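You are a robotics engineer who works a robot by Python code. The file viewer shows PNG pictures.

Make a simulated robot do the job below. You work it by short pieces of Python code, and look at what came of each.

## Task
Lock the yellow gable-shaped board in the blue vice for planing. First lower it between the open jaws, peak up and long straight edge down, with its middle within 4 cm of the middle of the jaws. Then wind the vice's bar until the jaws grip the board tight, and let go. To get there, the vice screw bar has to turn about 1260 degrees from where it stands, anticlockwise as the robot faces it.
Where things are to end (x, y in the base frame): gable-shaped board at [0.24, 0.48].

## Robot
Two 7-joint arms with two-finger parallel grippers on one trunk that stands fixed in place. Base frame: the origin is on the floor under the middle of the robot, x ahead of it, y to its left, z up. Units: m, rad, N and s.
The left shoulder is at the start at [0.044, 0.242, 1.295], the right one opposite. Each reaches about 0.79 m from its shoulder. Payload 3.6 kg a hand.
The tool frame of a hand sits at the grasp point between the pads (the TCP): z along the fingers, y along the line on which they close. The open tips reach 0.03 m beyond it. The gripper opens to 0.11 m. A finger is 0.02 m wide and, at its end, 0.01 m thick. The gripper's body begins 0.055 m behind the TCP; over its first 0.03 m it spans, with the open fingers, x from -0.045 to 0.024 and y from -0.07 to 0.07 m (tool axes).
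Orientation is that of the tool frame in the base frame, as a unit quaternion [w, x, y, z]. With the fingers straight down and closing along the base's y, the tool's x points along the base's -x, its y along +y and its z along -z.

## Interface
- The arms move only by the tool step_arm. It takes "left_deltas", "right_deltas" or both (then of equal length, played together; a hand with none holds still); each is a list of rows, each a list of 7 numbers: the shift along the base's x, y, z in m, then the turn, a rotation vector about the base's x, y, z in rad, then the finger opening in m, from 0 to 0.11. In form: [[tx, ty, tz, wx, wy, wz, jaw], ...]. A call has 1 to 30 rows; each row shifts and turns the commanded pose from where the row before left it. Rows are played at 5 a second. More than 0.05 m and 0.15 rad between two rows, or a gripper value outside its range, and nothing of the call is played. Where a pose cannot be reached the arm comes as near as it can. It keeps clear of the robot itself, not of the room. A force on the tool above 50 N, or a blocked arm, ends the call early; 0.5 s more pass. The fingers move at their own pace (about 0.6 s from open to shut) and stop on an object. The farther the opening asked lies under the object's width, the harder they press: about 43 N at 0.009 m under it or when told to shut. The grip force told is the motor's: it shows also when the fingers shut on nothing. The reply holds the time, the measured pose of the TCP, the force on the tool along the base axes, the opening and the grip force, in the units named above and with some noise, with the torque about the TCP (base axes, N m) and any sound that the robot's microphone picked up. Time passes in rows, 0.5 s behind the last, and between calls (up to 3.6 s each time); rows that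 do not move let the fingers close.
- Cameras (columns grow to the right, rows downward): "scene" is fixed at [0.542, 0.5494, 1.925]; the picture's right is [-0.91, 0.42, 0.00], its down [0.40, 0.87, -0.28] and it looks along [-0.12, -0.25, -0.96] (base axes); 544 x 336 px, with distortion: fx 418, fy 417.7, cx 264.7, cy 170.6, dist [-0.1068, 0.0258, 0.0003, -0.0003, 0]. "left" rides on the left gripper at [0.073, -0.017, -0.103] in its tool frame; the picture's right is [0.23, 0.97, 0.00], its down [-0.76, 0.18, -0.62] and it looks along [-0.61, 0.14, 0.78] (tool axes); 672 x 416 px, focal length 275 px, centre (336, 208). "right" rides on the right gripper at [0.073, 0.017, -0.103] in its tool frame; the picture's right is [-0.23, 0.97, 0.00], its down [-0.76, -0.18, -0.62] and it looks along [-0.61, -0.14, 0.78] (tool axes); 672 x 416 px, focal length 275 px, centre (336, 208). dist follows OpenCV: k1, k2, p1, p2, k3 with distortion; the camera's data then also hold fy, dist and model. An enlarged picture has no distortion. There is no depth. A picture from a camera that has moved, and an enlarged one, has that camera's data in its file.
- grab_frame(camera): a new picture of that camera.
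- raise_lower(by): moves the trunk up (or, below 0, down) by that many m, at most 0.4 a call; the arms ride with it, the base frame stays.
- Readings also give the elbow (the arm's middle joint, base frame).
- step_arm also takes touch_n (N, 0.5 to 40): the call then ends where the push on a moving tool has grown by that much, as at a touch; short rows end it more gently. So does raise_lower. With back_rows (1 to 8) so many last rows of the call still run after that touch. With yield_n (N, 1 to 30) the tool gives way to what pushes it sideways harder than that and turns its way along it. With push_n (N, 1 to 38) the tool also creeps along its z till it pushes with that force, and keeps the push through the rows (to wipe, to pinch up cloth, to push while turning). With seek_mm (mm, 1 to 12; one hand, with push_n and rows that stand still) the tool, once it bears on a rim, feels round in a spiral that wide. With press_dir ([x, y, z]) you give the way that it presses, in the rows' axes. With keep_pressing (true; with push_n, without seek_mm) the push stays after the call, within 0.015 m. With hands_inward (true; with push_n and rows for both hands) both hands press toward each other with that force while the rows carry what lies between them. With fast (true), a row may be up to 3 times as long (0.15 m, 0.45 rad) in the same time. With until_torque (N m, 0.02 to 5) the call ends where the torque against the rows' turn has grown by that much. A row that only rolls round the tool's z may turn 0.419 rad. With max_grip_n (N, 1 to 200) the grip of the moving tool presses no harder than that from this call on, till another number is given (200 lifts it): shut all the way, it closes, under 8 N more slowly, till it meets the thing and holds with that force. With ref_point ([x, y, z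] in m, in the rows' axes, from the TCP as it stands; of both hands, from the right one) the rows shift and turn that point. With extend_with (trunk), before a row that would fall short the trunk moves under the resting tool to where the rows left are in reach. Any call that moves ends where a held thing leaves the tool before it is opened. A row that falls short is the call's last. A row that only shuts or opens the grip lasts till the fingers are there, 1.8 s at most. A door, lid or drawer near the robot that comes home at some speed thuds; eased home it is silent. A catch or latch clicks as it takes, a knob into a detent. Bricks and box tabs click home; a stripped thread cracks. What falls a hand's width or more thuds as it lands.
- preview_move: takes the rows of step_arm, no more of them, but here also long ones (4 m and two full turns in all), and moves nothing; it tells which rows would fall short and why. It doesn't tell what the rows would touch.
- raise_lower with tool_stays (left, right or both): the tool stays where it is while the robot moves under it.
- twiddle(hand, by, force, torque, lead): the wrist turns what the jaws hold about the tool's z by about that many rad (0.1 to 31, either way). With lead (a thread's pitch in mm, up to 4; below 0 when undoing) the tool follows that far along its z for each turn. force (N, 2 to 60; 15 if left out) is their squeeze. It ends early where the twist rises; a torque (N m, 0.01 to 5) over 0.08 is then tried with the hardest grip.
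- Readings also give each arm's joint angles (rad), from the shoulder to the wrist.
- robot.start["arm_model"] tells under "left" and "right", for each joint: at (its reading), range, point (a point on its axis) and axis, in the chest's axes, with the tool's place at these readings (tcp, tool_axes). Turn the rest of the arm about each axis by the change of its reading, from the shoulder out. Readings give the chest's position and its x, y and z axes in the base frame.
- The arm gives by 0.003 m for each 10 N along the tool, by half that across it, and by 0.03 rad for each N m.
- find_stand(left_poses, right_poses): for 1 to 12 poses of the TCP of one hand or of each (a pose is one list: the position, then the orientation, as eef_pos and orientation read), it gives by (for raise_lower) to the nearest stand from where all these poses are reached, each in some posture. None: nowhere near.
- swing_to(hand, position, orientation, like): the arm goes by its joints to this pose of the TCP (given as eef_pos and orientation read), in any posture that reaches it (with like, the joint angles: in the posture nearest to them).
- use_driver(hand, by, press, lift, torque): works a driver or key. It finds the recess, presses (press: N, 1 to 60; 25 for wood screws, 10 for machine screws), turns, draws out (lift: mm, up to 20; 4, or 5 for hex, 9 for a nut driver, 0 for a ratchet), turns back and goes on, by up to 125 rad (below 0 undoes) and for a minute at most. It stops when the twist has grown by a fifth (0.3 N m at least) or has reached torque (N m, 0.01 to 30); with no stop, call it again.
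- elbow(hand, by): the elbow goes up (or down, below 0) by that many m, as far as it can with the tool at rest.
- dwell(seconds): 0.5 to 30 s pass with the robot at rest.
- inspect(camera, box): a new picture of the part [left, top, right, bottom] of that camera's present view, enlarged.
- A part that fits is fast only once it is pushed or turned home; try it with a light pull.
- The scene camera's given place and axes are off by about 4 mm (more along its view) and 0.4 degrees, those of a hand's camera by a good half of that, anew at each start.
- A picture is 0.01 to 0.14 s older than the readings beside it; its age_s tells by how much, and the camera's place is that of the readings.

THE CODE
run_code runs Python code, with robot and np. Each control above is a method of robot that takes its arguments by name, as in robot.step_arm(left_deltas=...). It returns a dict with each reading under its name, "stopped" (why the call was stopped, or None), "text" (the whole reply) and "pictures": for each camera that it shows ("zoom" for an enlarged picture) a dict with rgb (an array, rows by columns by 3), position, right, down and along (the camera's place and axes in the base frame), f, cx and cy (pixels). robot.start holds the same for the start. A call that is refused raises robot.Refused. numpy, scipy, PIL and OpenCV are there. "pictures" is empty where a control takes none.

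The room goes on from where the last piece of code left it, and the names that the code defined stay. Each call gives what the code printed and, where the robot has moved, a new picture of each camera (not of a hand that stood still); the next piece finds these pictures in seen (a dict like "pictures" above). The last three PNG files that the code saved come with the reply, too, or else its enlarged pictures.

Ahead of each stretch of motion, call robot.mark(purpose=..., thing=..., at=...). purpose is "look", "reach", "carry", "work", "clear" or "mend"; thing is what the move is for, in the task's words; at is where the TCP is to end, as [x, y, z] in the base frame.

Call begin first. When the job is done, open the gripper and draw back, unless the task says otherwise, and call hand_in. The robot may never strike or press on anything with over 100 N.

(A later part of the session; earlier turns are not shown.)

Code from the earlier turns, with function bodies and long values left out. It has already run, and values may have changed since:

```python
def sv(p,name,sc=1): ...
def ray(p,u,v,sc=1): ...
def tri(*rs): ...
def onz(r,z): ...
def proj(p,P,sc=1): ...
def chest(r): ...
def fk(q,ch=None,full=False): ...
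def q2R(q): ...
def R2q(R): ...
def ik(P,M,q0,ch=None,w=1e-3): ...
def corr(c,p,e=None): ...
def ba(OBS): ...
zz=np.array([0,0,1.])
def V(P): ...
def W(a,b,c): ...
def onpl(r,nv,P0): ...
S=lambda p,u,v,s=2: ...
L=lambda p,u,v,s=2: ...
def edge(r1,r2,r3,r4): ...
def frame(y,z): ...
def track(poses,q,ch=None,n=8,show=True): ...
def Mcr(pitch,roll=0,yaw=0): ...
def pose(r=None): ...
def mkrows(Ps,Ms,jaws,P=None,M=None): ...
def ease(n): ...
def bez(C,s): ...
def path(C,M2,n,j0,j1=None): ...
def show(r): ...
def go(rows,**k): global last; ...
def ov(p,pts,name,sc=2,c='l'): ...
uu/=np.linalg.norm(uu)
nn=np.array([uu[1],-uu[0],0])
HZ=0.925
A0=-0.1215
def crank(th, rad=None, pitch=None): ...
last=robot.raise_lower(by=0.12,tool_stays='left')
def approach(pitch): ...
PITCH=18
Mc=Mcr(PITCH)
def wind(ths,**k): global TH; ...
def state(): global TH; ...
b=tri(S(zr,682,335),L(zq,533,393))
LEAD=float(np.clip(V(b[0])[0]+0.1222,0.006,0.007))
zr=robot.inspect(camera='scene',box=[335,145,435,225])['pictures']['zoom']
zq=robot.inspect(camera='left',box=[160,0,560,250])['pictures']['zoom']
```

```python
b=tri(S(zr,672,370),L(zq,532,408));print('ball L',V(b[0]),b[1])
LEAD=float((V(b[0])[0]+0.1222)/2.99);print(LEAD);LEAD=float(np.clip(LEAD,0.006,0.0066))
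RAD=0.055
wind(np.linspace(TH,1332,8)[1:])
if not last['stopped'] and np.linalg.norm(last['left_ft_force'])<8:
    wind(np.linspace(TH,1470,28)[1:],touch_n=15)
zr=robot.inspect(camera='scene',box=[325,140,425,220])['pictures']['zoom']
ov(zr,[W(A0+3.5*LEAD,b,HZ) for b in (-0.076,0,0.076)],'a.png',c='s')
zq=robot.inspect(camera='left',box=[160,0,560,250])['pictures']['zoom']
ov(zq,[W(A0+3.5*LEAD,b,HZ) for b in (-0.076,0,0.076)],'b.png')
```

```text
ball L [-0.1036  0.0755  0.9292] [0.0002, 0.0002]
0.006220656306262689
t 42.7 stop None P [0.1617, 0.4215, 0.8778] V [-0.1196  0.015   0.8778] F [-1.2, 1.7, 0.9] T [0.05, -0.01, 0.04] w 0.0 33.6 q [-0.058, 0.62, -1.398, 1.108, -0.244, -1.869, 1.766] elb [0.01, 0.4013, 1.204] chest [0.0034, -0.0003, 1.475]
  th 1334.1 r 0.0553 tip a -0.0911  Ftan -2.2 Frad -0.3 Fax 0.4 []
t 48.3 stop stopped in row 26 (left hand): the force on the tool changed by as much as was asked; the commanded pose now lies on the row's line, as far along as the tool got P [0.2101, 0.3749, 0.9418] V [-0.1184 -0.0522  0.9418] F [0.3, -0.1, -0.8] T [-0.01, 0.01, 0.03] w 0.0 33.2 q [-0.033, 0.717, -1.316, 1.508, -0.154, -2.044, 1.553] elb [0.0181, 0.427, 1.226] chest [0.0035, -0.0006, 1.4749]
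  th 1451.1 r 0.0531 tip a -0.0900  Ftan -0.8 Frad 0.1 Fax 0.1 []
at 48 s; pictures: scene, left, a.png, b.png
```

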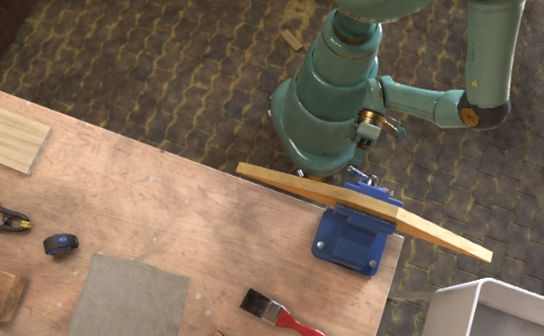

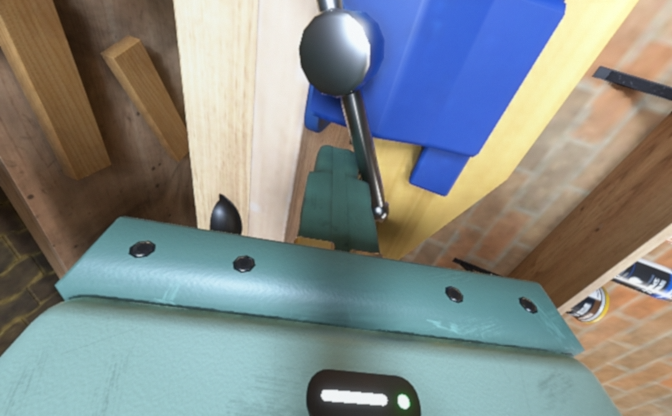

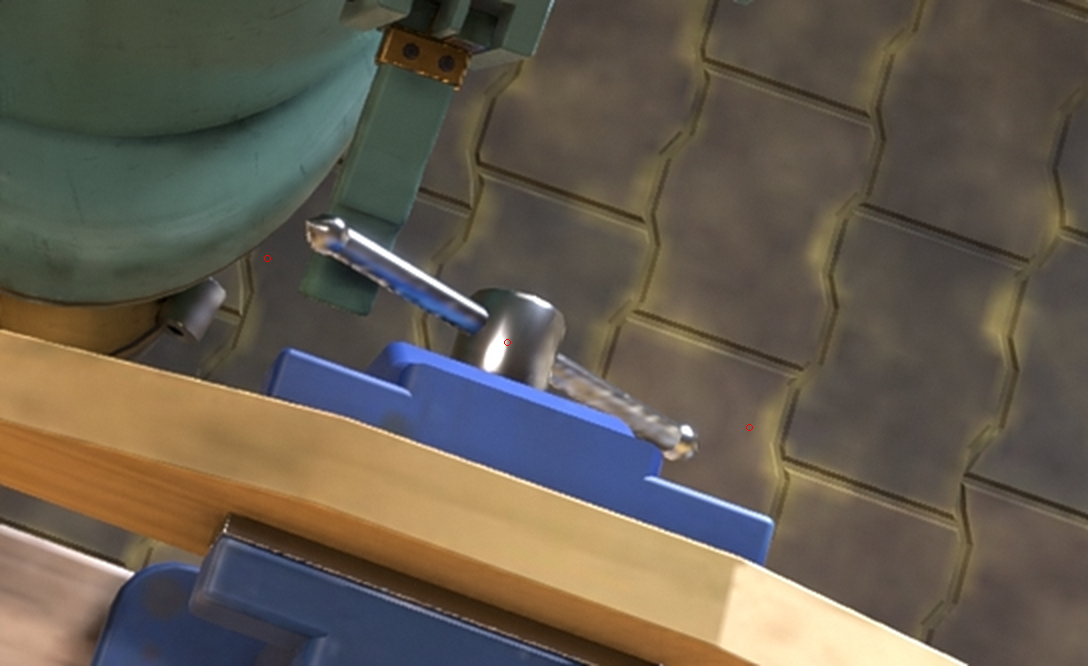

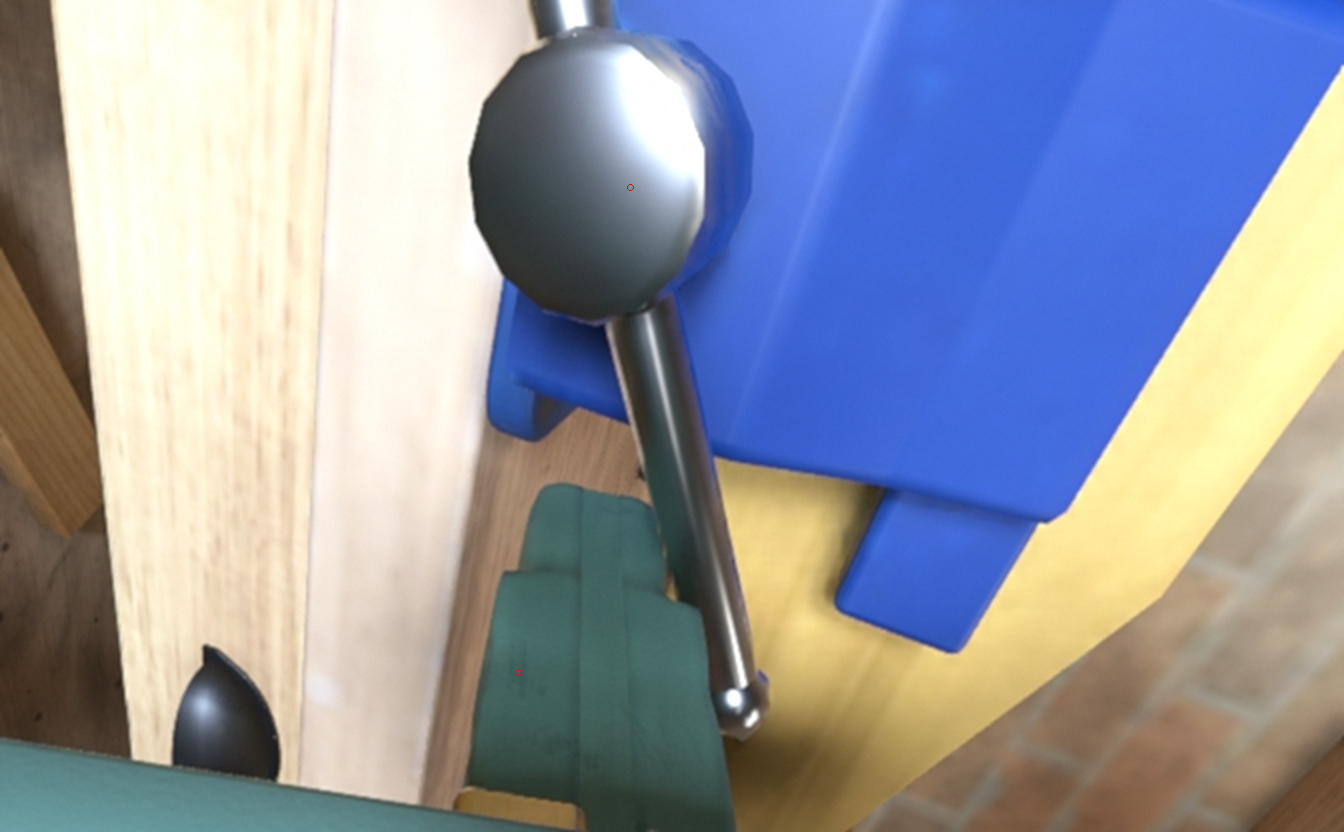

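```python
def ang(P):
    C=V(P);return np.degrees(np.arctan2(C[2]-HZ,-C[1])),C
b=tri(S(zr,328,235),L(zq,740,708));print('ball',ang(b[0]),b[1])
wind(TH+1.5*np.arange(1,21),touch_n=33)
print(last['text'])
zr=robot.inspect(camera='scene',box=[325,140,425,220])['pictures']['zoom']
ov(zr,[b[0]],'a.png',c='s')
zq=robot.inspect(camera='left',box=[160,0,560,250])['pictures']['zoom']
ov(zq,[b[0]],'b.png')
```

```text
ball (np.float64(29.544954179977264), array([-0.1006, -0.0649,  0.9618])) [0.0004, 0.0004]
t 51.5 stop stopped in row 14 (left hand): the force on the tool changed by as much as was asked; the commanded pose now lies on the row's line, as far along as the tool got P [0.2135, 0.3783, 0.9481] V [-0.1136 -0.0522  0.9481] F [2.3, -2.7, -11.0] T [-0.18, 0.05, -0.08] w 0.0 33.7 q [-0.038, 0.742, -1.304, 1.553, -0.155, -2.035, 1.529] elb [0.0192, 0.4317, 1.2286] chest [0.0036, 0.0007, 1.4755]
  th 1458.9 r 0.0552 tip a -0.0853  Ftan -11.6 Frad -0.2 Fax -0.3 []
time: 51.5
left_eef_pos: [0.2135, 0.3783, 0.9481]
left_orientation: [0.224, 0.313, 0.753, 0.534]
left_ft_force: [2.3, -2.7, -11.0]
left_torque: [-0.18, 0.05, -0.08]
left_gripper_width: 0.0
left_grasp_force: 33.7
left_joint angles: [-0.038, 0.742, -1.304, 1.553, -0.155, -2.035, 1.529]
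left_elbow: [0.0192, 0.4317, 1.2286]
right_eef_pos: [0.4387, 0.0314, 1.4429]
right_orientation: [-0.001, 0.0, 1.0, -0.001]
right_ft_force: [0.1, -0.5, 0.2]
right_torque: [0.02, 0.0, -0.01]
right_gripper_width: 0.1102
right_grasp_force: 0.0
right_joint angles: [2.115, 0.028, -1.834, 1.257, -1.574, 1.854, -2.587]
right_elbow: [0.2945, -0.2214, 1.6274]
left joints allow a turn about the tool's z of: [5.585, -2.094]
trunk travel left (down, up): [-0.589, 0.174]
chest position: [0.0036, 0.0007, 1.4755]
chest axes: [[1.0, 0.0003, -0.0097], [-0.0003, 1.0, -0.0007], [0.0097, 0.0007, 1.0]]
stopped in row 14 (left hand): the force on the tool changed by as much as was asked; the commanded pose now lies on the row's line, as far along as the tool got
at 52 s; pictures: scene, left, a.png, b.png
```

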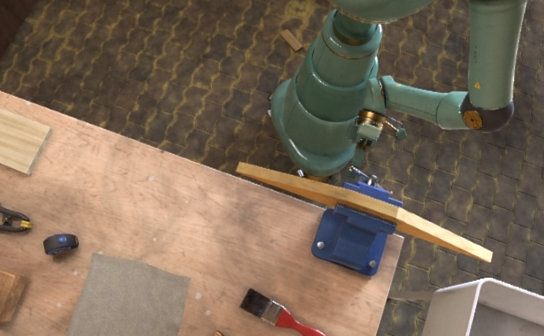

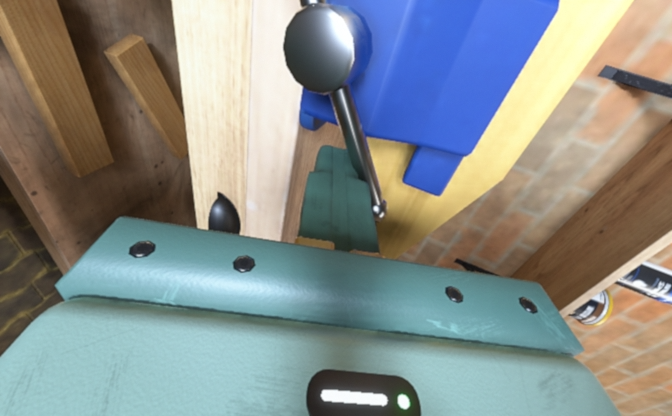

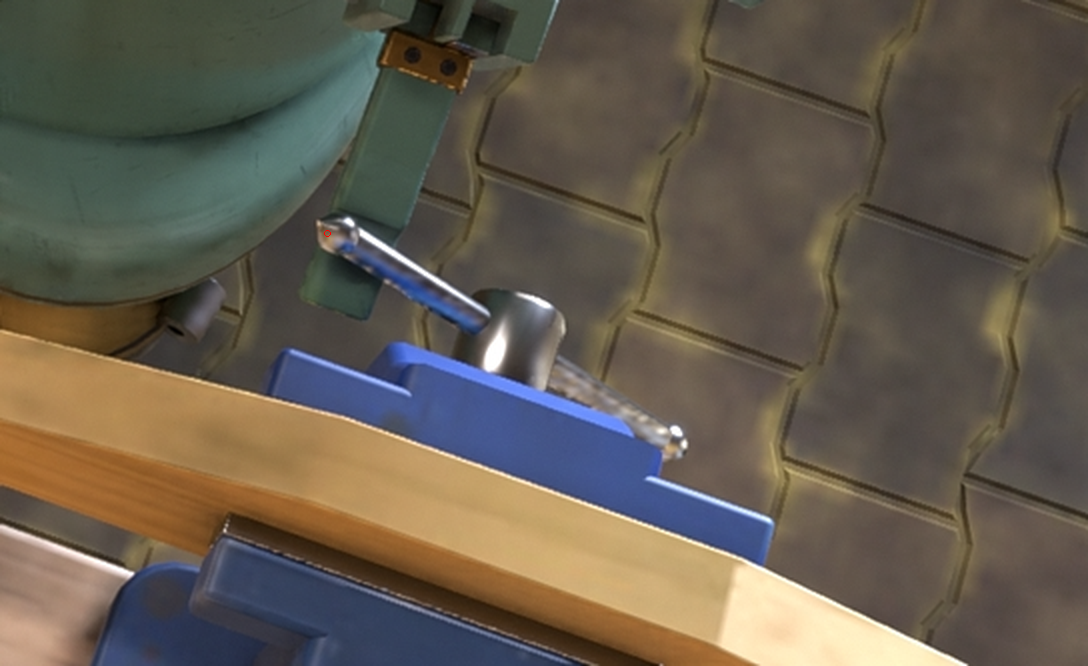

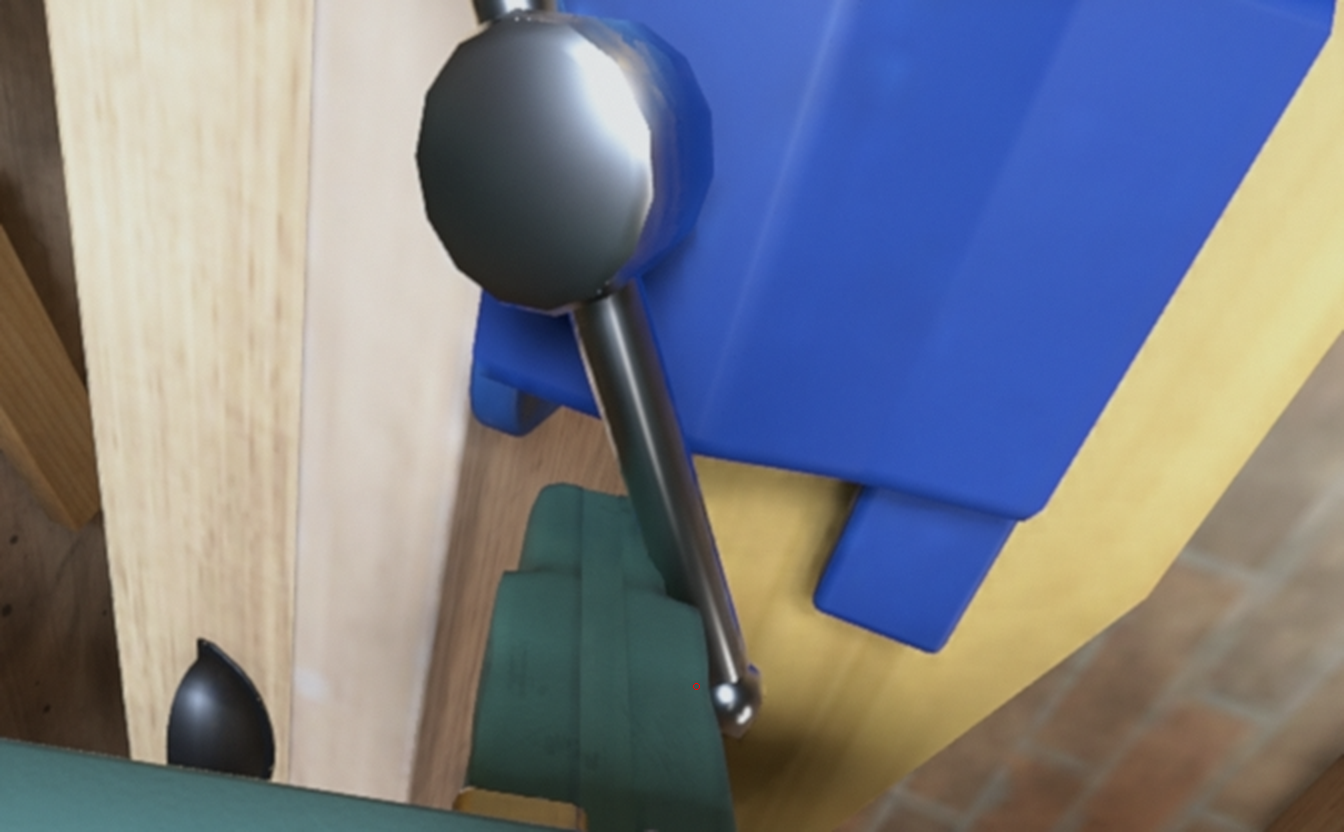

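```python
b=tri(S(zr,338,234),L(zq,735,703));print('ball',ang(b[0]),b[1])
P,M=pose();z=M[:,2]
end=P-0.11*z+0.04*uu
robot.mark(purpose='clear',thing="vice's bar",at=[float(x) for x in end])
rows=path([P-0.012*z-0.018*M[:,1],P-0.08*z-0.01*M[:,1],end],Mc,10,0.0)
for r_,j in zip(rows,[0,0,0,0,0,0,0.03,0.06,0.09,0.11]): r_[6]=float(j)
print(np.array([V(p+0.03*z) for p in P+np.cumsum(np.array(rows)[:,:3],0)]))
t=robot.preview_move(left_deltas=rows)['text'];print(t)
if 'every row' in t: go(rows)
zr=robot.inspect(camera='scene',box=[325,140,425,220])['pictures']['zoom']
ov(zr,[b[0]],'a.png',c='s')
zo=robot.inspect(camera='scene',box=[220,120,544,280])['pictures']['zoom']
ov(zo,[W(a,b_,0.948) for a in (-0.025,0) for b_ in (-0.3225,0.3225)],'b.png',c='s')
```

```text
ball (np.float64(34.08781920627749), array([-0.1003, -0.0637,  0.9681])) [0.0014, 0.0014]
[[-0.0867 -0.0524  0.9373]
 [-0.0914 -0.0523  0.9356]
 [-0.1009 -0.0519  0.9352]
 [-0.1157 -0.0505  0.9379]
 [-0.1343 -0.0471  0.9442]
 [-0.1535 -0.0407  0.9528]
 [-0.1697 -0.0318  0.9616]
 [-0.1811 -0.0221  0.9687]
 [-0.1873 -0.0145  0.973 ]
 [-0.1892 -0.0117  0.9745]]
every row is in reach
t 53.9 stop None P [0.1109, 0.3317, 0.9878] V [-0.2191 -0.0125  0.9878] F [0.1, 0.2, -0.7] T [-0.02, -0.01, -0.03] w 0.11 0.1 q [-0.34, 0.691, -1.216, 1.716, -0.232, -2.354, 1.658] elb [-0.0555, 0.4201, 1.2318] chest [0.0044, -0.0, 1.4753]
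at 54 s; pictures: scene, left, a.png, b.png
```

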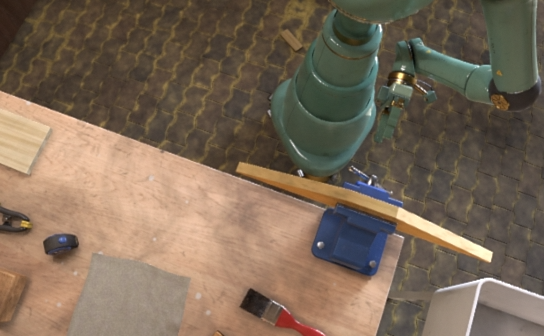

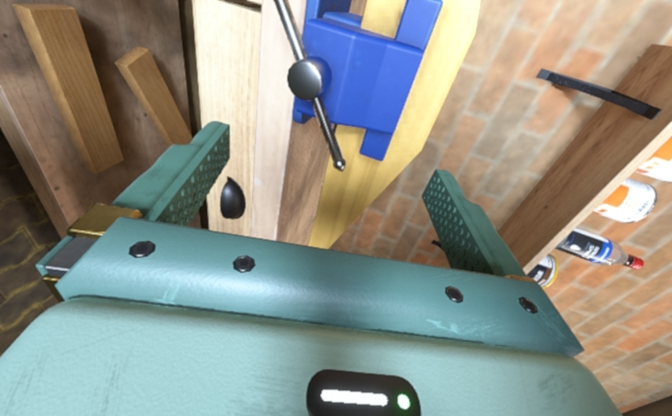

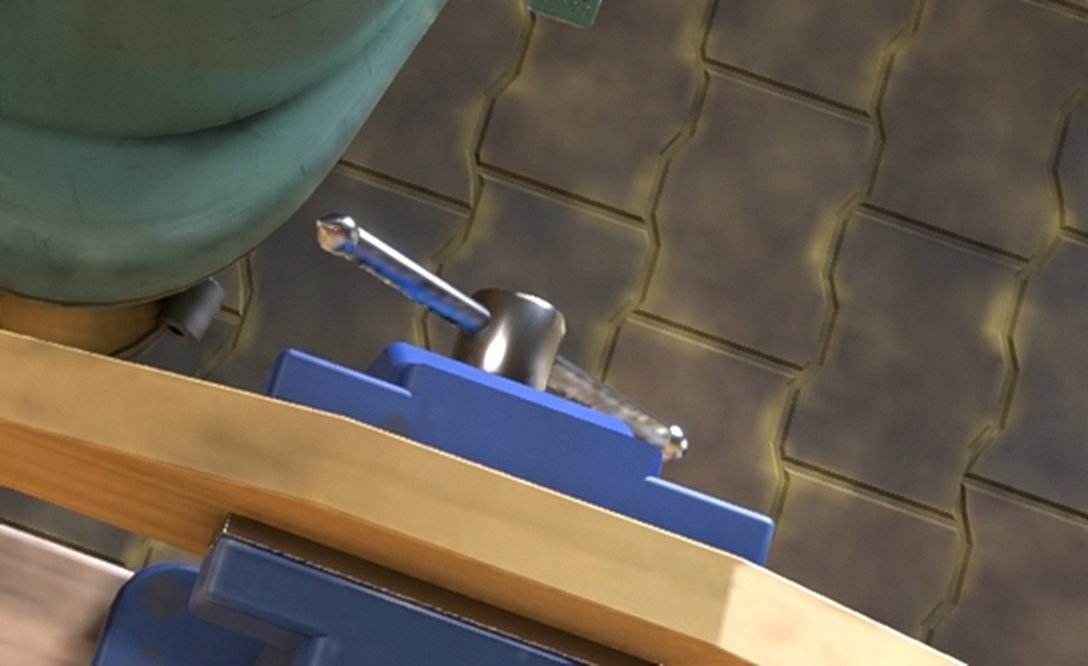

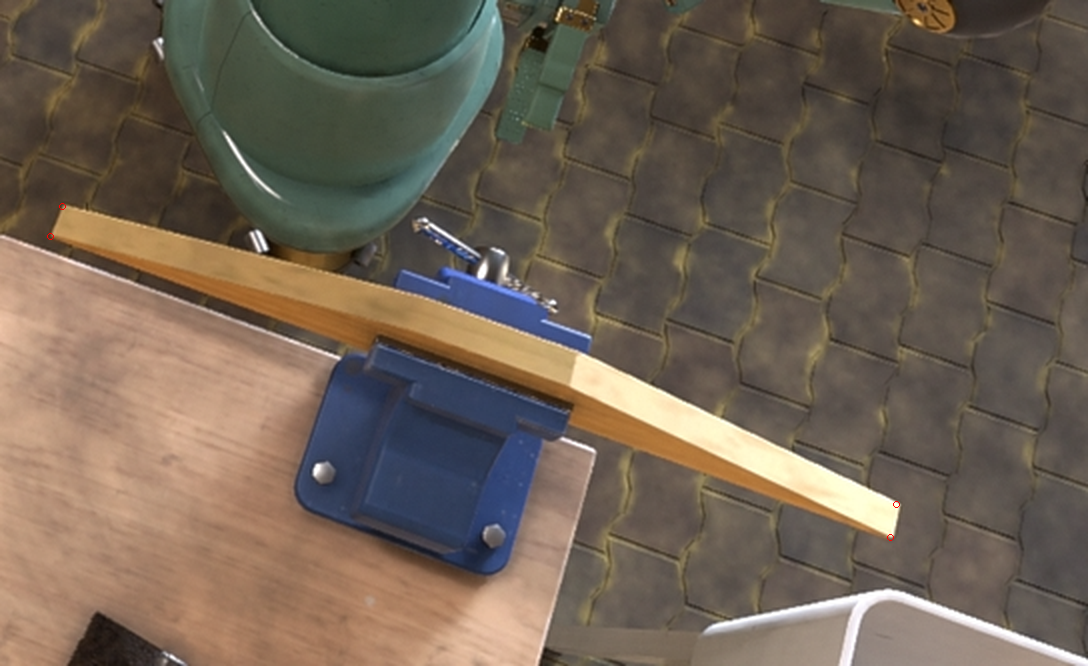

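Request:
hand_in()

```text
Handed in.
```

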